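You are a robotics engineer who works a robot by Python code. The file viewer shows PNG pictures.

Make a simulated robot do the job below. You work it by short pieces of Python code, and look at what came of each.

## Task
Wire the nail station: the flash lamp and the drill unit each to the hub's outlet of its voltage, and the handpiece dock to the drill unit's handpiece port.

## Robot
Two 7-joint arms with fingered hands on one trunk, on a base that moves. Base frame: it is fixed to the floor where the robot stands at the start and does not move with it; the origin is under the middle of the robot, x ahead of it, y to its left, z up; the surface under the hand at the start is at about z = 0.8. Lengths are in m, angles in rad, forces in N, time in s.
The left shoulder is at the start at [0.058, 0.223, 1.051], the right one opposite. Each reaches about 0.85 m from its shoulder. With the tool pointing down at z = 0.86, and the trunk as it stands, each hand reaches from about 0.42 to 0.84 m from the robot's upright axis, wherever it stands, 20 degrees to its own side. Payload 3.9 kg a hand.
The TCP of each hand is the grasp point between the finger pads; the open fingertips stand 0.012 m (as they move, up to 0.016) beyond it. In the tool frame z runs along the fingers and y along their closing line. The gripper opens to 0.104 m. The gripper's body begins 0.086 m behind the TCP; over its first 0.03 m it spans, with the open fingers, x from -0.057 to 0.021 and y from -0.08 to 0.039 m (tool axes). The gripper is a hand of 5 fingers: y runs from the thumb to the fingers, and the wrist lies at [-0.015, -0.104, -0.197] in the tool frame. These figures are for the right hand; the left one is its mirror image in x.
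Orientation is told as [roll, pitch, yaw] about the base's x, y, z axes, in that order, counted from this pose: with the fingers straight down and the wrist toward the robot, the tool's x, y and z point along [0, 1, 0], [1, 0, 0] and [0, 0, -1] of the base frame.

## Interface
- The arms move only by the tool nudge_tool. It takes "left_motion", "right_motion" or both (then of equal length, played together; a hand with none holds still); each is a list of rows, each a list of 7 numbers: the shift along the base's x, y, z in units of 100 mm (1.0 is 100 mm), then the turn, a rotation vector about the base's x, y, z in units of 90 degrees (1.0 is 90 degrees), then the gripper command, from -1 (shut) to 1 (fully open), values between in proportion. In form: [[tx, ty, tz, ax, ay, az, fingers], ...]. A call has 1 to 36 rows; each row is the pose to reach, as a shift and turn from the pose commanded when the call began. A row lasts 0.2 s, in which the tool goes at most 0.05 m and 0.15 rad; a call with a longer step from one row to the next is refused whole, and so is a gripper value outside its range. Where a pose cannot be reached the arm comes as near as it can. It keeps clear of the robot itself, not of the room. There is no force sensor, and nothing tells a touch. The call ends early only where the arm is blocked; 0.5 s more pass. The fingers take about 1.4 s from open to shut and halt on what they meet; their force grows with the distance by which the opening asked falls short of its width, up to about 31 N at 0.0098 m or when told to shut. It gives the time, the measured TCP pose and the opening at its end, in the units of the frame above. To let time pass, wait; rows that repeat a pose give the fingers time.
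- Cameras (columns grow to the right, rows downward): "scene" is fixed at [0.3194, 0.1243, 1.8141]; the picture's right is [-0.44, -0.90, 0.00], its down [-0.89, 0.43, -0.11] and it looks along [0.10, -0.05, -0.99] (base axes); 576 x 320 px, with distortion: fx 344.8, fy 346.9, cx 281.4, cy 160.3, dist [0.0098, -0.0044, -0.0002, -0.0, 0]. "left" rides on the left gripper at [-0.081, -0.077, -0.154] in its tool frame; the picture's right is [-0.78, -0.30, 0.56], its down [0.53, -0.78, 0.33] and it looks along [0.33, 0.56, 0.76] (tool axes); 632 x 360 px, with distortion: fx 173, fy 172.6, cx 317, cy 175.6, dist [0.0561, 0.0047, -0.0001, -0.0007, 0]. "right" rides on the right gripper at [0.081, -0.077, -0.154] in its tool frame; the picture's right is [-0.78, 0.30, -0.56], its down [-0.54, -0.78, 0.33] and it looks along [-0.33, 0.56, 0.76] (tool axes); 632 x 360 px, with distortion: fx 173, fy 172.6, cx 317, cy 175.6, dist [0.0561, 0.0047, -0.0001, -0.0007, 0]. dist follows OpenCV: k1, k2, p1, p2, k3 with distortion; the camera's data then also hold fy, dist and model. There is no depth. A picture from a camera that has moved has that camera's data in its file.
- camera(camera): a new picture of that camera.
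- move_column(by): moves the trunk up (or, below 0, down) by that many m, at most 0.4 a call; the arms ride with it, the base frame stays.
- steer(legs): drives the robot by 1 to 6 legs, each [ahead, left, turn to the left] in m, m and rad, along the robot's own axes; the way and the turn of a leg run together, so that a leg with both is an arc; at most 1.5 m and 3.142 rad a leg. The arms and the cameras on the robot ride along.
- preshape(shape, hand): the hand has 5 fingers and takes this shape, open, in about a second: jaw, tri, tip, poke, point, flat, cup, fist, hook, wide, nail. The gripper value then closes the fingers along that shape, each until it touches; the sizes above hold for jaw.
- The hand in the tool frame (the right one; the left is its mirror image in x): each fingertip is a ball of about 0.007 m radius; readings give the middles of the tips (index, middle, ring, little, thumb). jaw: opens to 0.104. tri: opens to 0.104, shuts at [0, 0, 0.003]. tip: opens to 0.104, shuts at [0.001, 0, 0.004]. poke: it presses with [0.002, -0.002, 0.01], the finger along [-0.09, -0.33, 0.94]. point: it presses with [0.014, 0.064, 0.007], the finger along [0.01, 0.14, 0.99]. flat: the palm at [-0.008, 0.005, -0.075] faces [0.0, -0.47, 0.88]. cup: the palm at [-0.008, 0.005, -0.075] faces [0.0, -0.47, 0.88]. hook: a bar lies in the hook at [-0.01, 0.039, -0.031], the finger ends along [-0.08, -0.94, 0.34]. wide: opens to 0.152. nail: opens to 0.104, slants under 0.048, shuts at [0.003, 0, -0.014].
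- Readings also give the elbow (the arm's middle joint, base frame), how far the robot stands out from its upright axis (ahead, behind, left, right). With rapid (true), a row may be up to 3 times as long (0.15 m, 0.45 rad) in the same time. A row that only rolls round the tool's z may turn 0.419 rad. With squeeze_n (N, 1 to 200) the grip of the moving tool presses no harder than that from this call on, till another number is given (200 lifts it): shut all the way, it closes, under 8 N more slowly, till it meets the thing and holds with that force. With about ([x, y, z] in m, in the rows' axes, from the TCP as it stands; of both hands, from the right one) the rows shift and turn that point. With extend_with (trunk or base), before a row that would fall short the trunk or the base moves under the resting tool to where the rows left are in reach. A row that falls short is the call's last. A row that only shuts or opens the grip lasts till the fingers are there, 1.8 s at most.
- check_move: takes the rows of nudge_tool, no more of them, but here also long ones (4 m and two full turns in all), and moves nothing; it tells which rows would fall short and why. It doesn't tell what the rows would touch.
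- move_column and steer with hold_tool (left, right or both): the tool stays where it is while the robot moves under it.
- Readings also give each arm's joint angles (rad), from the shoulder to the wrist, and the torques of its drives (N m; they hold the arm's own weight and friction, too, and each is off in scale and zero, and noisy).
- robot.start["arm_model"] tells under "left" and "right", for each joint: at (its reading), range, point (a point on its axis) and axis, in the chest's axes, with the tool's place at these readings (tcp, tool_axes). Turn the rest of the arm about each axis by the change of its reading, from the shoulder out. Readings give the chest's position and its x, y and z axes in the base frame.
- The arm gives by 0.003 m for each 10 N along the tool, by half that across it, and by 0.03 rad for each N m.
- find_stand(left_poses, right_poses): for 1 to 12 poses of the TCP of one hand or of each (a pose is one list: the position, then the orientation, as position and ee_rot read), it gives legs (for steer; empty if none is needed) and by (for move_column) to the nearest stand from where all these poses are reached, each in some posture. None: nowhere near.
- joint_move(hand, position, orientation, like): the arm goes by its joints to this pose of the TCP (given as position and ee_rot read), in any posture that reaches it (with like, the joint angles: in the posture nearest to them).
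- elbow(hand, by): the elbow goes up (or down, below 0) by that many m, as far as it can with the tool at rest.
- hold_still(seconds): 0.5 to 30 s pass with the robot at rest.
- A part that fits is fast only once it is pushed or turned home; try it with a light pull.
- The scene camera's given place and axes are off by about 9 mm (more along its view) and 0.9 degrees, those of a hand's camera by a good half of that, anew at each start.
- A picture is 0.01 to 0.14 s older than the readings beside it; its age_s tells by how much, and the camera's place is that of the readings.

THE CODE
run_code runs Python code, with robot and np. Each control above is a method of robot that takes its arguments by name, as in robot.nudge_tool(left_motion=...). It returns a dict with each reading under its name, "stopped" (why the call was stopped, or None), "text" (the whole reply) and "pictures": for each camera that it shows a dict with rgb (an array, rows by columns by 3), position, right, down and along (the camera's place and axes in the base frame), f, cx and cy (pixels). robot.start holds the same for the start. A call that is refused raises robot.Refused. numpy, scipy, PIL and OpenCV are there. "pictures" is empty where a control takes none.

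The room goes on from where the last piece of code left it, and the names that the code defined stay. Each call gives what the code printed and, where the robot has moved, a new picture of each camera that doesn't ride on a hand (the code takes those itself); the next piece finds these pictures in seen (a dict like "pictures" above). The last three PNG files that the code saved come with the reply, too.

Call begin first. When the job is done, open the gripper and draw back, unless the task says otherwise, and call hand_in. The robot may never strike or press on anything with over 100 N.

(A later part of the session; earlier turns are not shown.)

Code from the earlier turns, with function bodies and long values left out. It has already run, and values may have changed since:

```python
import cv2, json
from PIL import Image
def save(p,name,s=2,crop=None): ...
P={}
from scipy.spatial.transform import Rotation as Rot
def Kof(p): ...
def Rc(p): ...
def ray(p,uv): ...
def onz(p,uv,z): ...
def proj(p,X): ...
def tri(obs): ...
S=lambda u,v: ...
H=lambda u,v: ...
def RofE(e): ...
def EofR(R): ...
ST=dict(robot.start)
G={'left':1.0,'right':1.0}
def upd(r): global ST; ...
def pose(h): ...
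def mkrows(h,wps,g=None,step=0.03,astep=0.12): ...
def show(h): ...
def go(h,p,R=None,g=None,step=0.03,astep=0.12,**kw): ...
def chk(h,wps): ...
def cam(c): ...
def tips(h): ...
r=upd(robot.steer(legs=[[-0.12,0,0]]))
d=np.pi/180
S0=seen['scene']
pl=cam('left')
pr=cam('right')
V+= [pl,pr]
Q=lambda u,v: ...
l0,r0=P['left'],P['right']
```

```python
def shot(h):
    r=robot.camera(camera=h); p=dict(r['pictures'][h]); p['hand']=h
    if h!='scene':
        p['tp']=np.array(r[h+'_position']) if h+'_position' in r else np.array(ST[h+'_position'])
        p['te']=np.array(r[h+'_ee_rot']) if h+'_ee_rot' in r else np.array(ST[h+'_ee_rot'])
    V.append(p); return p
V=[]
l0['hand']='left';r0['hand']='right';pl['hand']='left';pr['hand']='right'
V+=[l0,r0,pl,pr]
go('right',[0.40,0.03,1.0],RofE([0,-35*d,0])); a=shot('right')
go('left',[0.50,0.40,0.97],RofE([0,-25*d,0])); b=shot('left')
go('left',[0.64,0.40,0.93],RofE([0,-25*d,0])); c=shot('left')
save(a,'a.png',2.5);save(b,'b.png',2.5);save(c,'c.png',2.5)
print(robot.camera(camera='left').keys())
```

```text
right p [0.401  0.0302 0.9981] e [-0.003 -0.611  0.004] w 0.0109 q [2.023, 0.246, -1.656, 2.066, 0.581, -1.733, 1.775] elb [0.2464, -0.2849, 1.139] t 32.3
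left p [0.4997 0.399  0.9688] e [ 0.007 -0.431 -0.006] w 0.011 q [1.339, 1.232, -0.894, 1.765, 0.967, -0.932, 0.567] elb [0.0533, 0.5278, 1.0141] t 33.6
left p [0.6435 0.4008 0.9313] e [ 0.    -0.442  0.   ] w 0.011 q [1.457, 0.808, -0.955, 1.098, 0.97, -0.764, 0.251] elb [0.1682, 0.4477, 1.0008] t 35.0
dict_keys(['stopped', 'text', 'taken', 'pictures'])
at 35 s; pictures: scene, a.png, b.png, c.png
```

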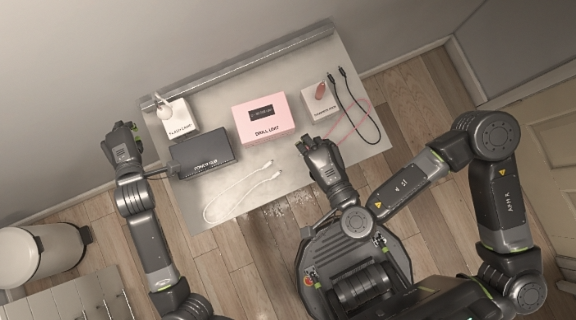

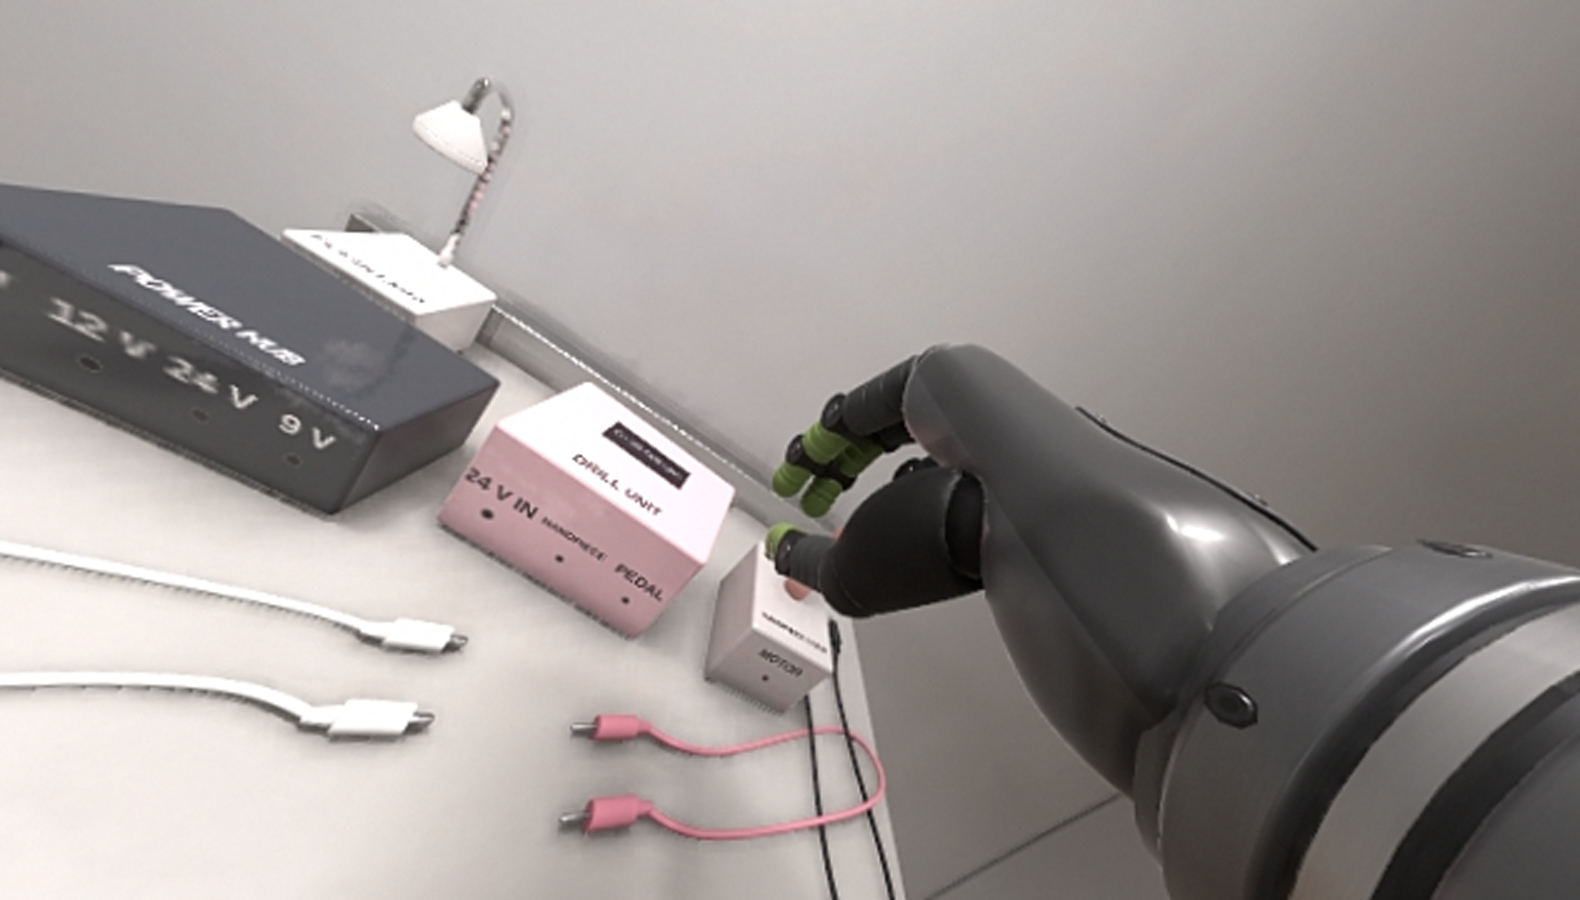

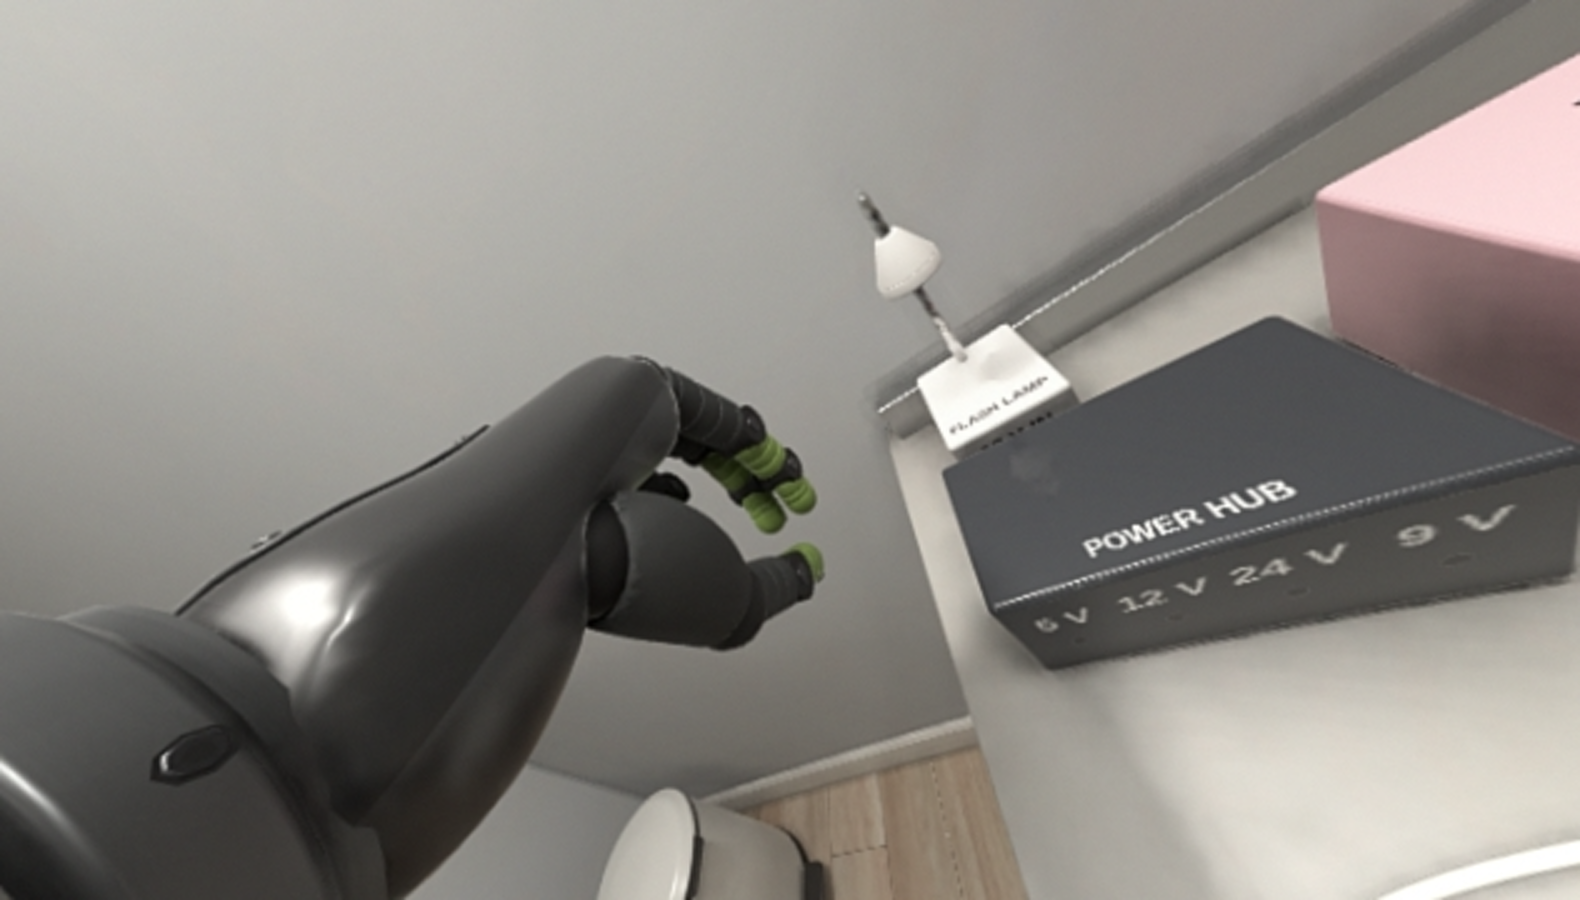

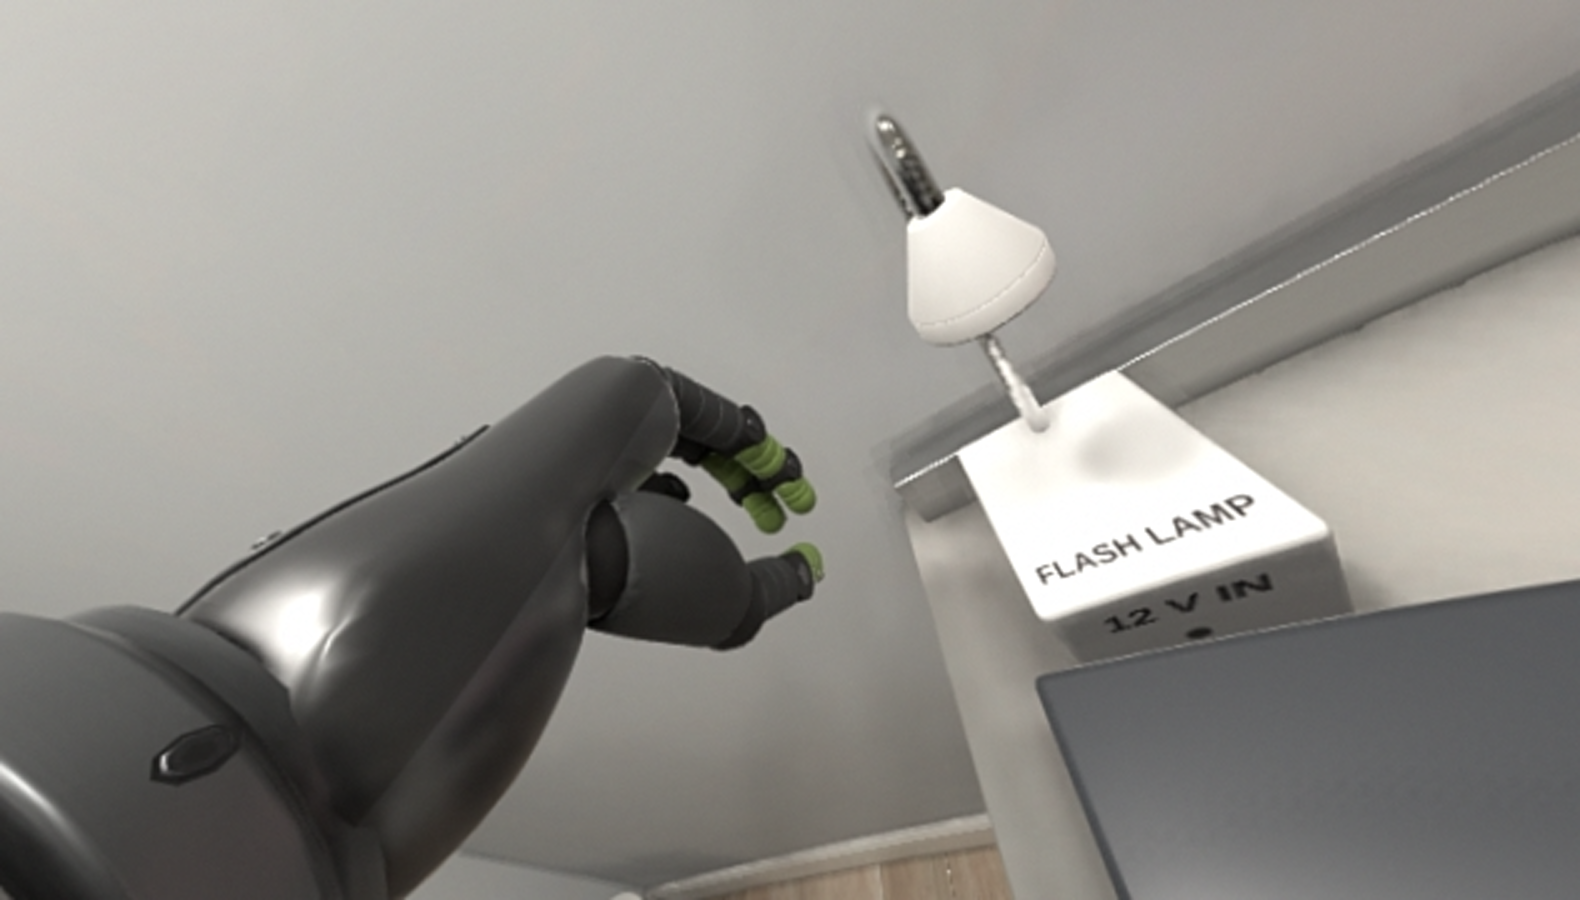

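```python
go('left',[0.50,0.40,0.98],RofE([0,-25*d,0]))
go('right',[0.36,-0.12,1.0],RofE([0,-25*d,0]))
for p,e in [([0.42,0.33,0.92],[0,-45,0]),([0.42,0.24,0.92],[0,-45,0]),([0.40,0.20,0.90],[0,-30,-30]),([0.40,0.26,0.90],[25,-40,-20]),([0.40,0.28,0.90],[-20,-20,-50]),([0.38,0.2,0.88],[-20,-10,10]),([0.36,0.36,0.93],[0,-10,-20])]:
    go('left',p,RofE(np.array(e)*d)); shot('left')
def mont(ims,name,cols=2,s=1.25):
    ims=[cv2.resize(np.ascontiguousarray(i),None,fx=s,fy=s,interpolation=cv2.INTER_CUBIC) for i in ims]
    h=max(i.shape[0] for i in ims);w=max(i.shape[1] for i in ims)
    rows=(len(ims)+cols-1)//cols
    M=np.zeros((rows*h,cols*w,3),np.uint8)
    for k,i in enumerate(ims): M[k//cols*h:k//cols*h+i.shape[0],k%cols*w:k%cols*w+i.shape[1]]=i
    Image.fromarray(M).save(name)
mont([v['rgb'] for v in V[-7:]],'m.png',2,1.1)
print(len(V))
```

```text
left p [0.4979 0.4007 0.9815] e [-0.005 -0.434  0.007] w 0.011 q [1.354, 1.234, -0.881, 1.768, 0.979, -0.953, 0.571] elb [0.0546, 0.528, 1.0158] t 36.7
right p [ 0.3589 -0.1202  1.0019] e [ 0.006 -0.44   0.   ] w 0.0109 q [2.063, 0.785, -1.564, 2.382, 0.815, -1.587, 1.59] elb [0.1688, -0.4406, 1.1299] t 38.4
left p [0.4213 0.3287 0.9197] e [ 0.002 -0.779 -0.001] w 0.011 q [0.867, 1.436, -0.892, 2.271, -0.068, -0.803, 1.532] elb [-0.0157, 0.5478, 1.0161] t 40.6
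left p [0.4197 0.2405 0.9203] e [ 0.008 -0.79  -0.003] w 0.011 q [0.955, 1.147, -0.96, 2.36, -0.087, -1.129, 1.365] elb [0.0515, 0.5163, 0.9562] t 41.6
left p [0.3976 0.1997 0.8989] e [-0.005 -0.528 -0.524] w 0.011 q [1.204, 1.278, -1.094, 2.217, 0.777, -0.583, 0.723] elb [0.0366, 0.5327, 1.0035] t 43.7
left p [0.4    0.2601 0.8995] e [ 0.436 -0.695 -0.345] w 0.011 q [0.991, 1.216, -1.066, 2.4, -0.105, -1.131, 1.112] elb [0.036, 0.5235, 0.9724] t 45.3
left p [0.4015 0.2803 0.9012] e [-0.354 -0.352 -0.869] w 0.011 q [1.293, 1.189, -1.025, 1.531, 2.292, -1.08, -0.707] elb [0.0627, 0.5197, 1.0015] t 47.7
left p [0.3787 0.1994 0.8788] e [-0.348 -0.177  0.171] w 0.011 q [1.41, 1.164, -1.248, 2.288, 0.756, -1.15, 1.487] elb [0.0755, 0.5167, 1.0092] t 50.0
left p [0.361  0.363  0.9289] e [ 0.    -0.173 -0.345] w 0.011 q [1.501, 1.536, -1.145, 2.044, 1.499, -0.937, 0.206] elb [-0.0326, 0.5507, 1.0548] t 51.8
14
at 52 s; pictures: scene, m.png
```

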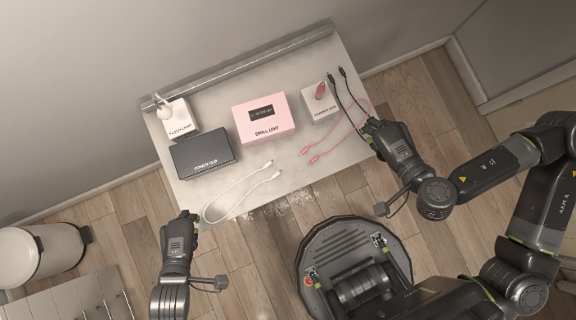

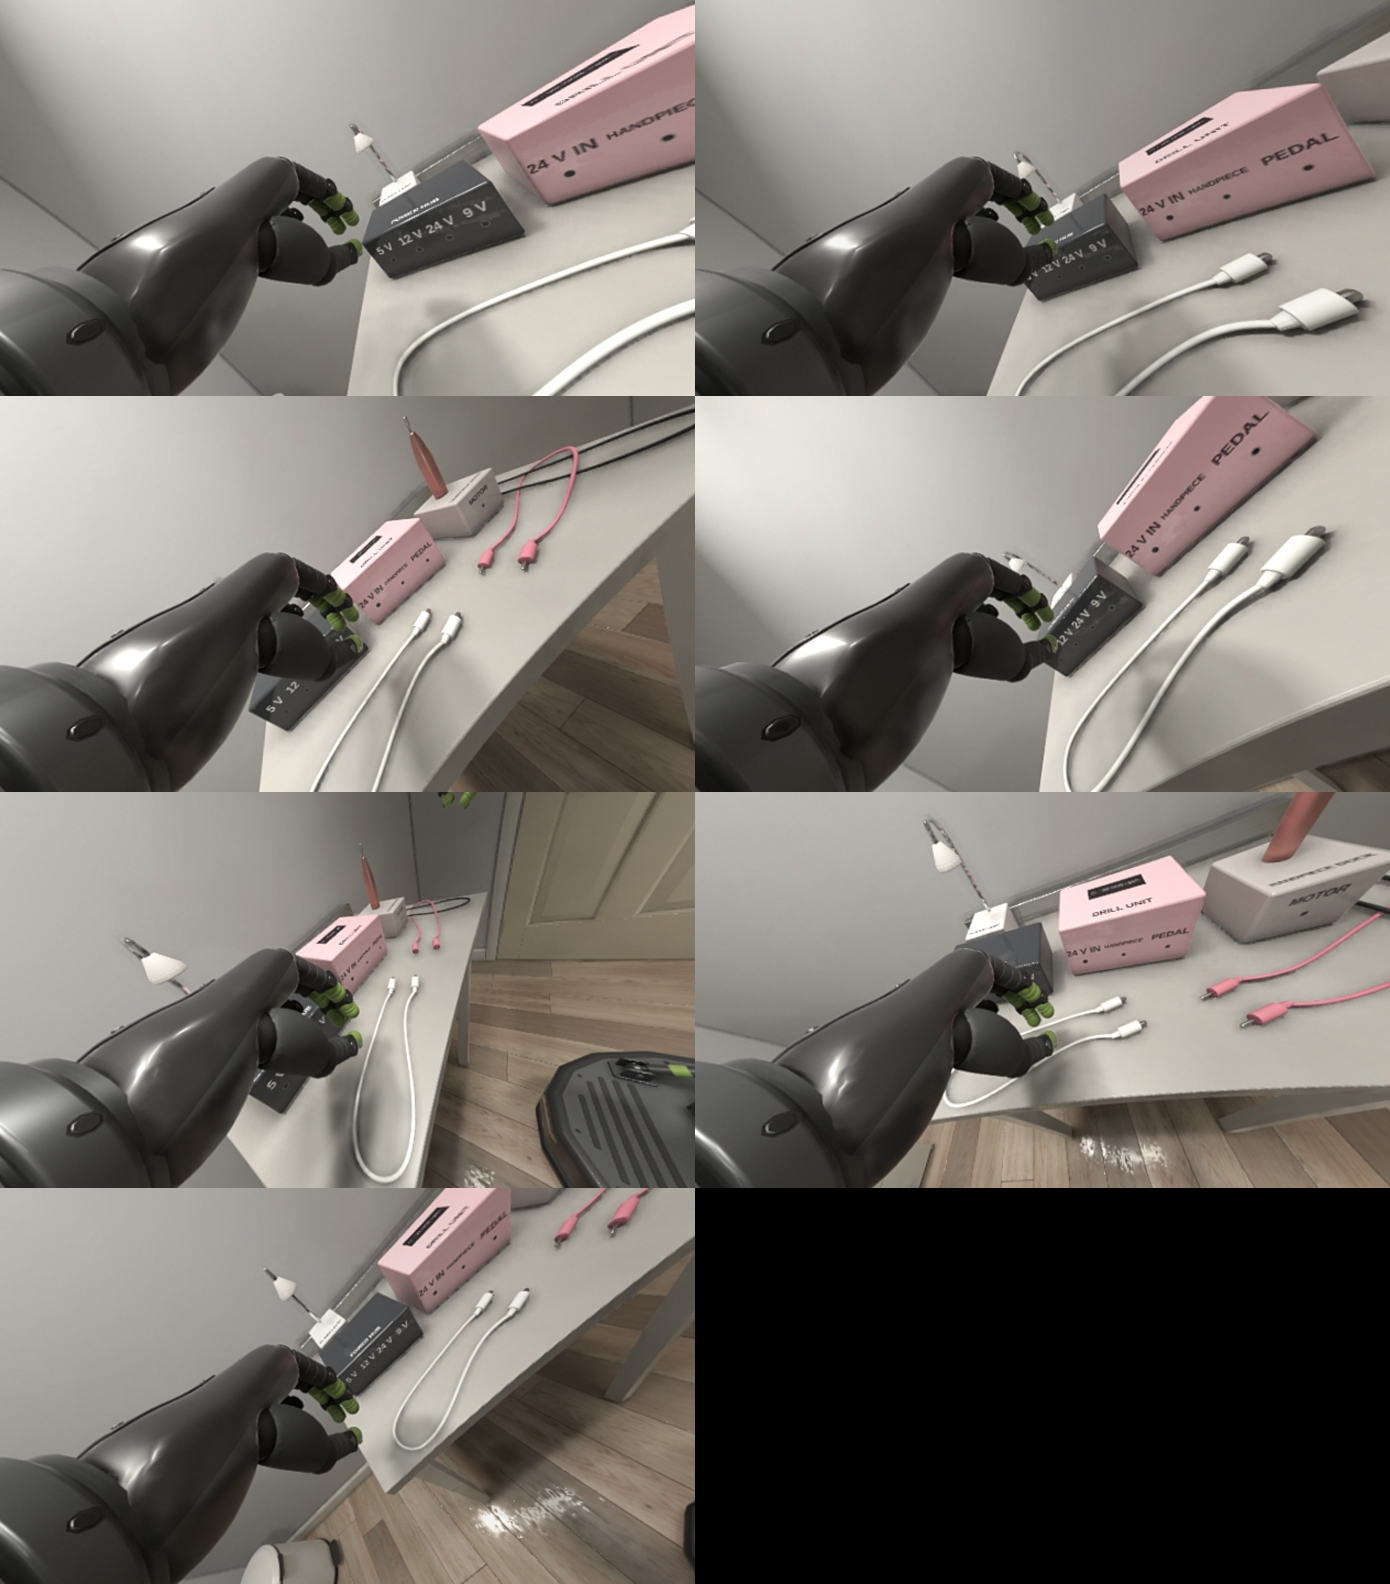

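```python
go('left',[0.36,0.42,1.0],RofE([0,-20*d,0]))
for p,e in [([0.40,-0.14,0.93],[0,-40,0]),([0.41,-0.04,0.91],[0,-45,0]),([0.41,0.08,0.91],[0,-45,0]),([0.40,0.04,0.90],[0,-30,30]),([0.40,-0.04,0.90],[-25,-40,20]),([0.40,-0.04,0.90],[20,-20,50]),([0.38,0.04,0.88],[20,-10,-10]),([0.38,-0.22,0.90],[0,-15,0]),([0.60,-0.25,0.88],[0,-15,0])]:
    go('right',p,RofE(np.array(e)*d)); shot('right')
mont([v['rgb'] for v in V[-9:]],'m.png',2,1.1)
save(V[-1],'a.png',2.5)
print(len(V))
```

```text
left p [0.3618 0.4191 1.0023] e [-0.006 -0.347 -0.004] w 0.011 q [1.555, 1.649, -1.049, 2.1, 1.281, -0.976, 0.562] elb [-0.0716, 0.5501, 1.0653] t 53.1
right p [ 0.3998 -0.1419  0.9295] e [ 0.002 -0.698  0.003] w 0.0109 q [1.833, 0.848, -1.813, 2.407, 0.131, -1.52, 1.728] elb [0.1687, -0.4549, 1.0657] t 54.2
right p [ 0.4093 -0.0378  0.9102] e [-0.001 -0.783 -0.004] w 0.0109 q [1.724, 0.443, -1.84, 2.213, 0.012, -1.756, 1.817] elb [0.2401, -0.3454, 1.045] t 55.6
right p [0.4074 0.0785 0.9109] e [-0.001 -0.783 -0.004] w 0.0109 q [1.679, 0.079, -1.766, 1.934, 0.07, -1.843, 1.785] elb [0.2608, -0.2299, 1.0312] t 56.8
right p [0.4029 0.0411 0.8994] e [-0.001 -0.521  0.527] w 0.0109 q [1.819, 0.517, -1.763, 2.108, 0.349, -1.037, 1.531] elb [0.2301, -0.3673, 1.0681] t 58.3
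right p [ 0.3995 -0.039   0.9015] e [-0.431 -0.7    0.349] w 0.0109 q [1.787, 0.391, -1.899, 2.22, 0.086, -1.78, 1.564] elb [0.2474, -0.3336, 1.0581] t 59.8
right p [ 0.4012 -0.0426  0.8973] e [ 0.351 -0.351  0.873] w 0.0109 q [2.377, 0.55, -2.559, 1.801, 0.759, 0.346, 1.471] elb [0.1756, -0.3855, 1.2085] t 62.5
right p [0.3787 0.0399 0.8798] e [ 0.343 -0.171 -0.178] w 0.0109 q [2.016, 0.318, -1.873, 2.054, 0.796, -1.319, 2.213] elb [0.2478, -0.3067, 1.1315] t 64.8
right p [ 0.3795 -0.2208  0.9028] e [ 0.006 -0.265  0.007] w 0.0109 q [2.309, 1.052, -2.164, 2.313, 0.771, -1.091, 1.515] elb [0.0904, -0.4969, 1.1344] t 67.1
right p [ 0.5993 -0.2495  0.8767] e [-0.001 -0.261  0.001] w 0.0109 q [2.093, 0.656, -2.176, 1.384, 1.079, -0.621, 1.136] elb [0.1927, -0.4093, 1.1294] t 69.2
23
at 69 s; pictures: scene, m.png, a.png
```

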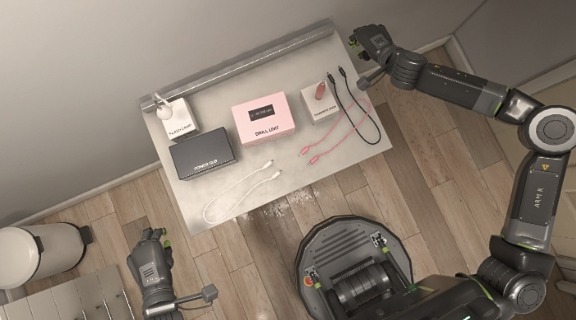

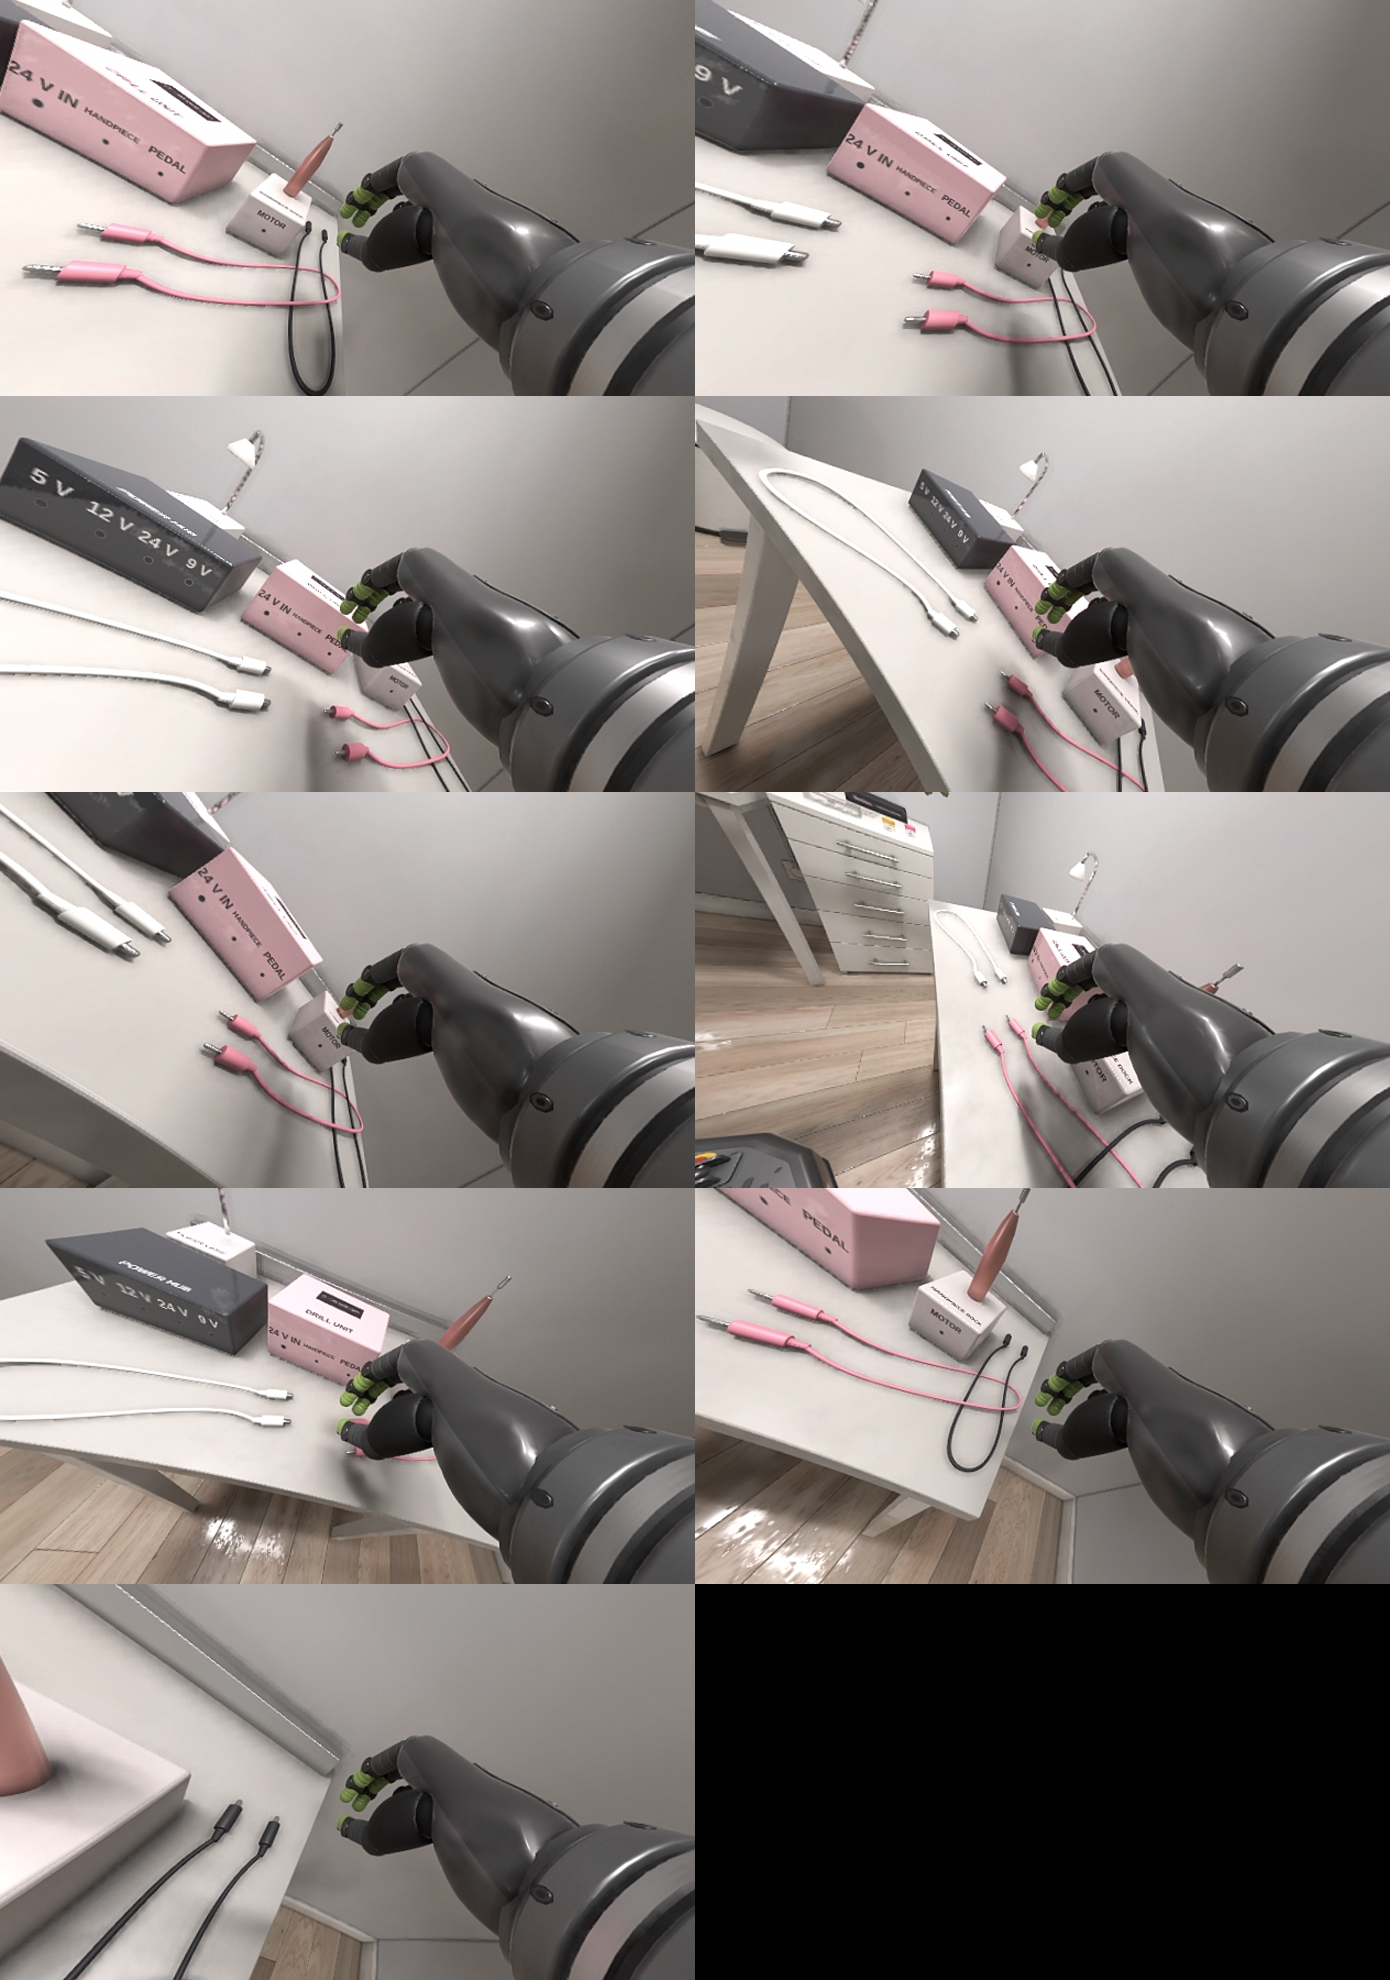

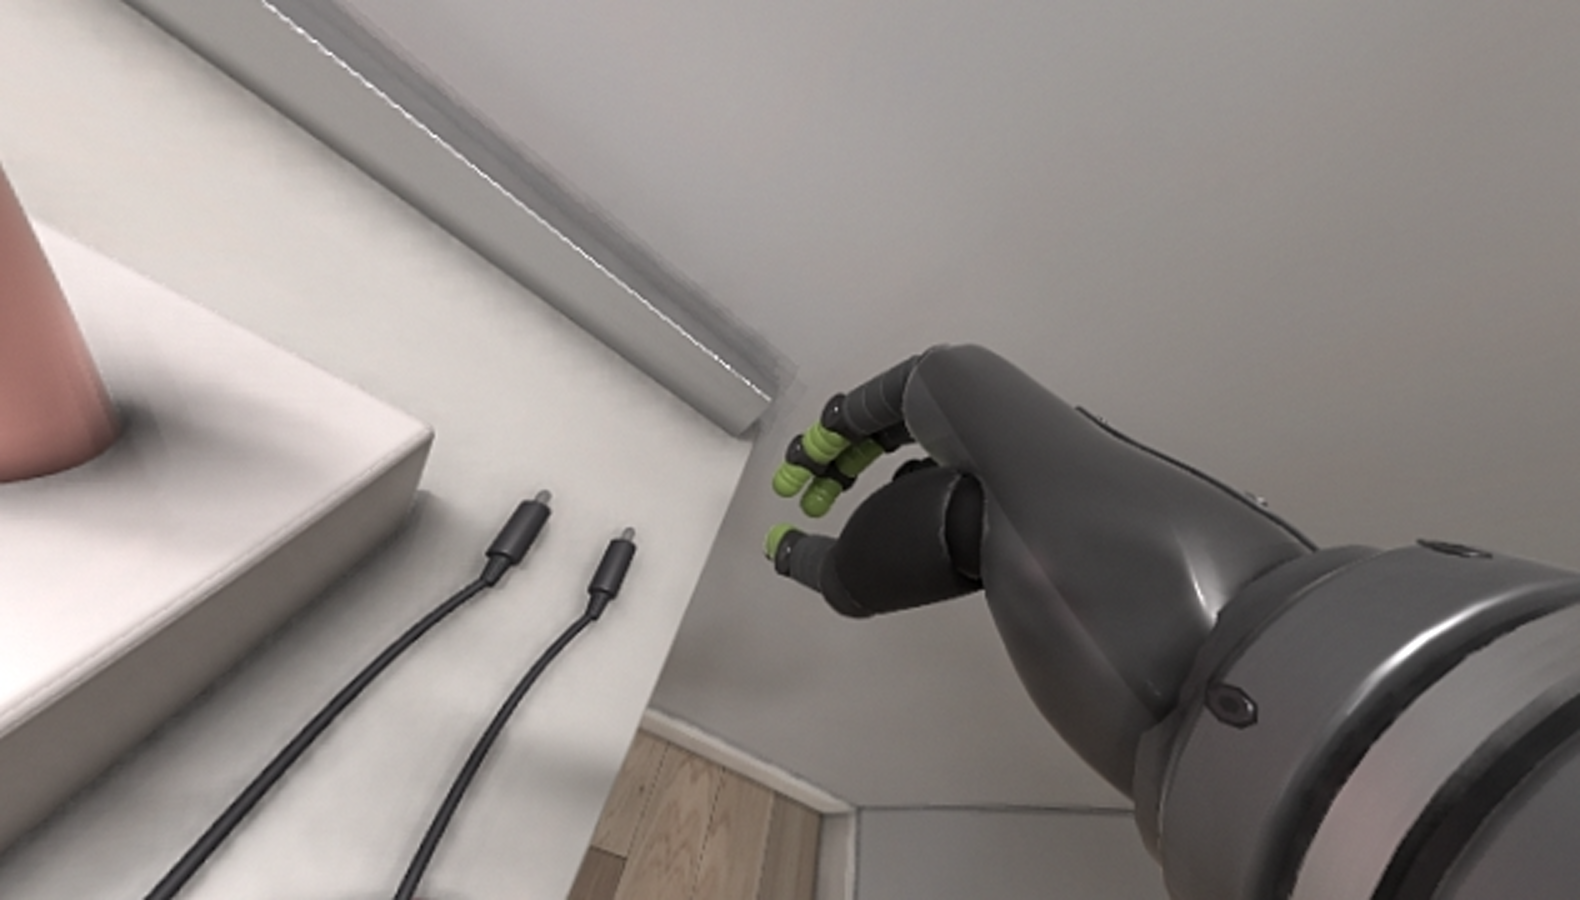

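```python
go('right',[0.38,-0.28,0.96],RofE([0,-15*d,0]))
def M_(u,v): return ((u%695+.5)/1.1-.5,(v%396+.5)/1.1-.5)
picks={
'd24':{3:Q(146,567),4:Q(487,514),7:M_(570,173),8:M_(1169,217),9:M_(378,604),10:M_(1155,549),12:M_(1085,961),13:M_(435,1293),14:M_(38,103),15:M_(860,165),16:M_(267,613),17:M_(998,583),18:M_(202,899),20:M_(283,1352)},
'dhp':{3:Q(316,636),4:Q(559,559),7:M_(668,138),8:M_(1226,197),9:M_(402,583),10:M_(1196,509),12:M_(1126,960),14:M_(105,141),15:M_(907,193),16:M_(300,634),17:M_(1017,607),18:M_(234,939),20:M_(316,1361)},
'dpe':{3:Q(453,697),4:Q(625,600),8:M_(1308,167),9:M_(426,563),10:M_(1255,451),12:M_(1171,957),14:M_(161,174),15:M_(946,217),18:M_(262,975),21:M_(828,1250)},
'dock':{3:Q(710,801),4:Q(765,678),9:M_(483,506),12:M_(1304,913),14:M_(263,231),15:M_(1029,265),16:M_(390,693),17:M_(1095,711),18:M_(322,1050),19:M_(1087,1072),21:M_(942,1333)},
'h9':{2:Q(1333,637),4:Q(293,460),7:M_(485,224),8:M_(1109,259),15:M_(707,102),16:M_(189,582)},
'h24':{2:Q(1199,661),4:Q(199,414),7:M_(449,237),8:M_(1082,268),16:M_(149,560)},
'h12':{2:Q(1096,683),4:Q(90,363),7:M_(419,249),8:M_(1060,276),16:M_(100,534)},
'h5':{2:Q(1011,702),7:M_(394,258),16:M_(41,502)}}
def refine_dark(p,uv,rad):
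    g=cv2.cvtColor(p['rgb'],cv2.COLOR_RGB2GRAY).astype(float)
    u,v=uv
    for it in range(4):
        R=int(rad+2);x0,y0=int(round(u)),int(round(v))
        yy,xx=np.mgrid[y0-R:y0+R+1,x0-R:x0+R+1]
        pa=g[np.clip(yy,0,359),np.clip(xx,0,631)]
        rr=np.hypot(xx-u,yy-v)
        bg=np.median(pa[(rr>rad)&(rr<rad+2)]); mn=pa[rr<rad].min()
        w=np.clip(bg-0.2*(bg-mn)-pa,0,None)*(rr<=rad)
        u,v=(w*xx).sum()/w.sum(),(w*yy).sum()/w.sum()
    return (u,v)
tiles=[]
for k in picks:
    for i,uv in picks[k].items():
        if k[0]=='d':
            X,_=tri([(V[j],w) for j,w in picks[k].items()])
            rad=max(3,np.abs(proj(V[i],X+[0,0.003,0])-proj(V[i],X)).max()*1.5+1)
            picks[k][i]=refine_dark(V[i],uv,rad)
        u,v=picks[k][i]
        Mx=np.array([[6,0,60-6*u],[0,6,60-6*v]],float)
        t=cv2.warpAffine(V[i]['rgb'],Mx,(120,120),flags=cv2.INTER_CUBIC)
        if k[0]=='h': t=np.clip((t.astype(float)-30)*3,0,255).astype(np.uint8)
        t=np.ascontiguousarray(t); cv2.circle(t,(60,60),1,(0,255,0),-1); cv2.putText(t,f'{k} {i}',(2,12),0,0.45,(0,255,255),1); tiles.append(t)
    print(k,*tri([(V[j],w) for j,w in picks[k].items()]))
mont(tiles,'m.png',12,1)
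```

```text
right p [ 0.3803 -0.2777  0.9606] e [-0.002 -0.265  0.   ] w 0.0109 q [2.449, 1.241, -2.094, 2.25, 1.023, -1.086, 1.164] elb [0.037, -0.527, 1.1265] t 71.9
d24 [0.4913 0.1387 0.8346] [0.0049 0.0064 0.0068 0.0062 0.0051 0.0057 0.001  0.0016 0.0051 0.0044 0.0037 0.0041 0.0033 0.0112]
dhp [0.48   0.0879 0.8359] [0.0053 0.0072 0.0061 0.0058 0.0046 0.0057 0.0176 0.0052 0.0039 0.0042 0.0039 0.0025 0.0073]
dpe [0.4729 0.037  0.8346] [0.005  0.0068 0.0059 0.0033 0.0055 0.0176 0.0047 0.0037 0.0033 0.0091]
dock [ 0.4684 -0.0849  0.8341] [0.0009 0.0028 0.0052 0.006  0.0012 0.0006 0.0025 0.0009 0.0019 0.0013 0.0041]
h9 [0.4717 0.2217 0.834 ] [0.0049 0.0079 0.0062 0.0083 0.0068 0.0049]
h24 [0.4769 0.2598 0.8323] [0.0042 0.0089 0.0049 0.0059 0.0061]
h12 [0.482  0.2978 0.8318] [0.0048 0.0088 0.0051 0.0052 0.0063]
h5 [0.4736 0.3294 0.8397] [0.0037 0.004  0.0065]
at 72 s; pictures: scene, m.png
```

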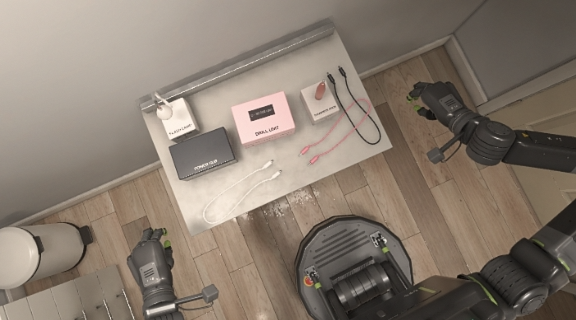

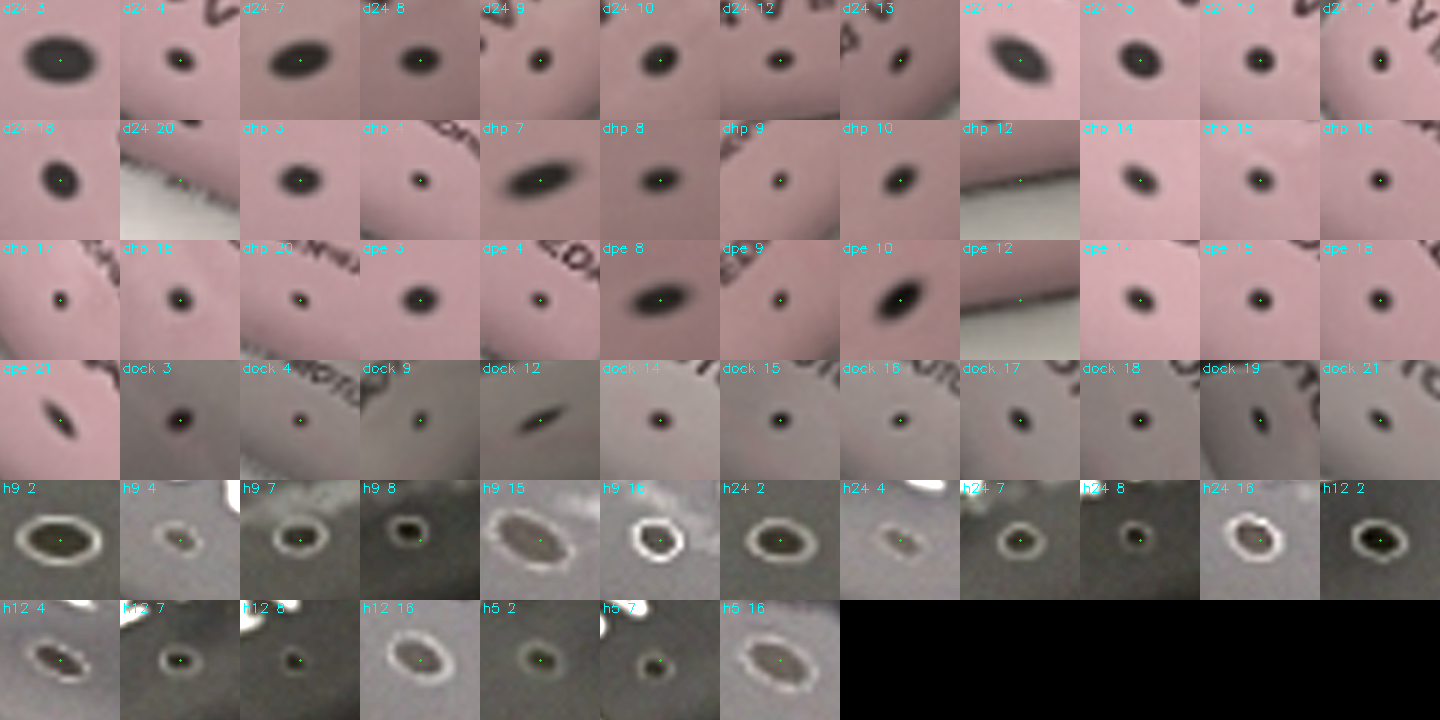

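```python
from scipy.optimize import least_squares
del picks['d24'][20],picks['dhp'][12],picks['dpe'][12]
for k,i,du,dv in [('h9',2,-2,-1),('h9',7,0,-3),('h9',8,-12,-9),('h9',15,-8,0),('h9',16,-3,-1),('h24',2,2,1),('h24',4,1,2),('h24',7,0,0),('h24',8,-5,-4),('h24',16,-5,-2),('h12',2,-1,-1),('h12',4,-1,1),('h12',7,-1,1),('h12',8,-6,2),('h12',16,-1,-3),('h5',2,1,0),('h5',7,-6,7),('h5',16,0,2)]:
    u,v=picks[k][i]; picks[k][i]=(u+du/6,v+dv/6)
loose={
'hptip':{1:H(583,311),9:M_(406,417),11:M_(361,846),14:M_(341,124),19:M_(1242,965),20:M_(510,1277)},
'neck':{0:H(674,265),2:Q(975,465),3:Q(201,234),4:Q(445,262),5:Q(961,356),6:Q(1039,424)},
'lampFR':{0:H(726,294),1:H(221,77),5:Q(1071,389),6:Q(1330,529)},
'lampFL':{0:H(675,325),4:Q(284,232),5:Q(950,451),6:Q(1043,619)},
'lampBR':{0:H(698,243),1:H(317,52),2:Q(1023,444),3:Q(297,289),4:Q(496,296),5:Q(1008,324),6:Q(1117,370)},
'hubFR':{0:H(836,341),1:H(157,198),2:Q(1352,514),4:Q(378,429)},
'hubBR':{0:H(793,274),1:H(289,154),2:Q(1201,433),4:Q(499,381),5:Q(1275,316)},
'hubFL':{0:H(692,404),2:Q(922,646),5:Q(994,608)},
'hubBL':{0:H(670,340),2:Q(928,546),4:Q(229,209),5:Q(944,470),6:Q(1038,679)},
'drFL':{0:H(854,293),1:H(246,205),2:Q(1397,392),3:Q(178,385),4:Q(497,424)},
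'drFR':{0:H(1109,185),1:H(417,333),3:Q(598,606),4:Q(703,564)},
'drBL':{0:H(809,217),1:H(369,160),2:Q(1231,347),3:Q(427,376),4:Q(586,382),5:Q(1317,194)},
'drBR':{0:H(1003,110),1:H(495,272),3:Q(654,514),4:Q(734,490)},
'hubFRb':{0:H(843,360),1:H(192,247),2:Q(1487,687),4:Q(332,515)},
'drFRb':{1:H(414,359),3:Q(470,772),4:Q(634,638)},
}
def corr(p,dl,nz=None):
    # dl: camera-frame shift and rotation
    q=dict(p); R=Rc(p); U,_,Vt=np.linalg.svd(R); R=U@Vt; o=np.array(p['position'])
    o=o+R@dl[:3]; R=R@Rot.from_rotvec(dl[3:]).as_matrix()
    if nz is not None:
        Rn=Rot.from_rotvec(nz[3:]).as_matrix(); tcp=o+R[:,2]*0.187
        o=tcp+nz[:3]+Rn@(o-tcp); R=Rn@R
    q['position']=o;q['right'],q['down'],q['along']=R.T; return q
def BA(sp=0.001,sr=0.003):
    allp={**picks,**loose}; names=list(allp); nv=len(V)
    X0=np.array([tri([(V[j],w) for j,w in allp[k].items()])[0] for k in names])
    byv={i:[(n,allp[k][i],0.25 if k in picks else 1.0) for n,k in enumerate(names) if i in allp[k]] for i in range(nv)}
    def f(x):
        dl={'left':x[:6],'right':x[6:12]}; nz=x[12:12+6*nv].reshape(-1,6); X=x[12+6*nv:].reshape(-1,3)
        res=[x[:3]/.005,x[3:6]/.009,x[6:9]/.005,x[9:12]/.009,(nz[:,:3]/sp).ravel(),(nz[:,3:]/sr).ravel()]
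        for i,L in byv.items():
            if not L: continue
            q=corr(V[i],dl[V[i]['hand']],nz[i])
            res.append(((proj(q,X[[a[0] for a in L]])-np.array([a[1] for a in L]))/np.array([[a[2]] for a in L])).ravel())
        return np.concatenate(res)
    x0=np.r_[np.zeros(12+6*nv),X0.ravel()]
    s=least_squares(f,x0,x_scale=0.001,loss='soft_l1',f_scale=2)
    x=s.x; C=np.linalg.inv(s.jac.T@s.jac); sd=np.sqrt(np.diag(C))
    print('cost',2*s.cost,'dof',len(s.fun)-len(x))
    print('left',x[:6],sd[:6]);print('right',x[6:12],sd[6:12])
    nz=x[12:12+6*nv].reshape(-1,6); print('noise rms',nz.std(0))
    X=x[12+6*nv:].reshape(-1,3)
    return {'left':x[:6],'right':x[6:12]},nz,dict(zip(names,X))
import time;t0=time.time()
DL,NZ,PT=BA()
for k,v in PT.items(): print(k,v)
print(time.time()-t0)
```

```text
cost 53.18326287075398 dof 199
left [ 0.0036 -0.0027  0.0098  0.0025 -0.0038  0.0046] [0.0015 0.0014 0.001  0.0032 0.0033 0.0028]
right [-0.002   0.0028  0.0019 -0.0063  0.0005 -0.0125] [0.0012 0.0013 0.0009 0.0031 0.0031 0.0025]
noise rms [0.0004 0.0003 0.0005 0.0008 0.0005 0.0006]
d24 [0.4975 0.1376 0.8295]
dhp [0.4887 0.0864 0.8295]
dpe [0.4801 0.0352 0.8294]
dock [ 0.4696 -0.0874  0.8296]
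h9 [0.4792 0.2217 0.8294]
h24 [0.4826 0.2591 0.83  ]
h12 [0.4868 0.2969 0.83  ]
h5 [0.4906 0.3343 0.8304]
hptip [ 0.529  -0.0922  0.9992]
neck [0.6931 0.2936 0.8705]
lampFR [0.6082 0.2593 0.8622]
lampFL [0.6119 0.3371 0.8636]
lampBR [0.7033 0.2535 0.8648]
hubFR [0.4794 0.1978 0.8691]
hubBR [0.5734 0.1869 0.8693]
hubFL [0.4977 0.3575 0.868 ]
hubBL [0.5913 0.3469 0.8709]
drFL [0.5032 0.1604 0.8883]
drFR [0.4761 0.0118 0.8901]
drBL [0.6079 0.1432 0.89  ]
drBR [ 0.5792 -0.005   0.8924]
hubFRb [0.4795 0.1982 0.8013]
drFRb [0.481  0.0109 0.799 ]
24.788445711135864
at 72 s; pictures: none, as the robot has not moved
```

```python
DL,NZ,PT=BA(0.0005,0.002)
for k in picks: print(k,PT[k])
def C(p): return corr(p,DL[p['hand']])
VC=[corr(v,DL[v['hand']],NZ[i]) for i,v in enumerate(V)]
def rect(p,o,ex,ey,w,h,res=0.00025):
    # plane view centred at o; ex to the right, ey down
    nx,ny=int(w/res),int(h/res)
    a,b=np.meshgrid((np.arange(nx)-nx/2)*res,(np.arange(ny)-ny/2)*res)
    X=np.array(o)+a[...,None]*np.array(ex)+b[...,None]*np.array(ey)
    c=(X-p['position'])@Rc(p); z=np.maximum(c[...,2],1e-3); x,y=c[...,0]/z,c[...,1]/z
    k1,k2,p1,p2,_=p['dist']; r2=x*x+y*y; f=1+k1*r2+k2*r2*r2
    u=p['f']*(x*f+2*p1*x*y+p2*(r2+2*x*x))+p['cx']; v=p['fy']*(y*f+p1*(r2+2*y*y)+2*p2*x*y)+p['cy']
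    return cv2.remap(p['rgb'],u.astype(np.float32),v.astype(np.float32),cv2.INTER_CUBIC)
def grid(im,res,step=0.01,col=(0,255,255)):
    im=np.ascontiguousarray(im).copy(); h,w=im.shape[:2]; s=step/res
    for i in range(-int(w/2/s),int(w/2/s)+1):
        for j in range(-int(h/2/s),int(h/2/s)+1):
            cv2.circle(im,(int(round(w/2+i*s)),int(round(h/2+j*s))),2 if i==j==0 else 1,(255,0,0) if i==j==0 else col,-1)
    return im
def top(p,x,y,z=0.805,w=0.1,h=0.1,res=0.00025,step=0.01): return grid(rect(p,[x,y,z],[0,-1,0],[-1,0,0],w,h,res),res,step)
ims=[top(VC[i],0.41,0.12) for i in (8,10,15,12)]+[top(VC[i],0.39,0.01) for i in (14,15,21,12)]+[top(VC[22],0.585,-0.185)]
mont(ims,'m.png',4,1)
ims=[]
for h,i in (('left',13),('right',22)):
    p=C(shot(h)); V.pop(); tp,R=pose(h)
    im=cv2.resize(p['rgb'][160:250,270:370],None,fx=7,fy=7,interpolation=cv2.INTER_CUBIC)
    for t in np.array(ST[h+'_fingertips'])[[0,1,4]]:
        X=tp+R@t; u,v=proj(p,X)[0]; rr=0.007/np.linalg.norm(X-p['position'])*173*7
        cv2.circle(im,(int((u-270+.5)*7),int((v-160+.5)*7)),int(rr),(255,0,0),1)
    ims.append(im)
mont(ims,'a.png',2,1)
def face(p,c,yaw,w=0.04,h=0.03,res=0.0001,step=0.005): return grid(rect(p,c,[np.sin(yaw),-np.cos(yaw),0],[0,0,-1],w,h,res),res,step)
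mont([face(VC[3],PT['d24'],-9.7*d,.02,.02),face(VC[3],PT['dhp'],-9.7*d,.02,.02),face(VC[3],PT['dock'],-3*d,.02,.02)]+[np.clip((face(VC[2],PT[k],-6*d,.02,.02).astype(float)-30)*3,0,255).astype(np.uint8) for k in ('h5','h12','h24','h9')],'b.png',7,1)
```

```text
cost 75.67115861970478 dof 199
left [ 0.0036 -0.0023  0.0103  0.0025 -0.0037  0.0045] [0.0011 0.001  0.0007 0.0025 0.0027 0.0021]
right [-0.0028  0.0028  0.0018 -0.006   0.0015 -0.0123] [0.0008 0.001  0.0006 0.0024 0.0024 0.0017]
noise rms [0.0003 0.0002 0.0003 0.0007 0.0006 0.0005]
d24 [0.4975 0.138  0.8292]
dhp [0.4888 0.0868 0.8292]
dpe [0.4801 0.0356 0.8291]
dock [ 0.4697 -0.0869  0.8293]
h9 [0.4794 0.2221 0.829 ]
h24 [0.4829 0.2595 0.8296]
h12 [0.4872 0.2973 0.8295]
h5 [0.4911 0.3347 0.8298]
at 72 s; pictures: m.png, a.png, b.png
```

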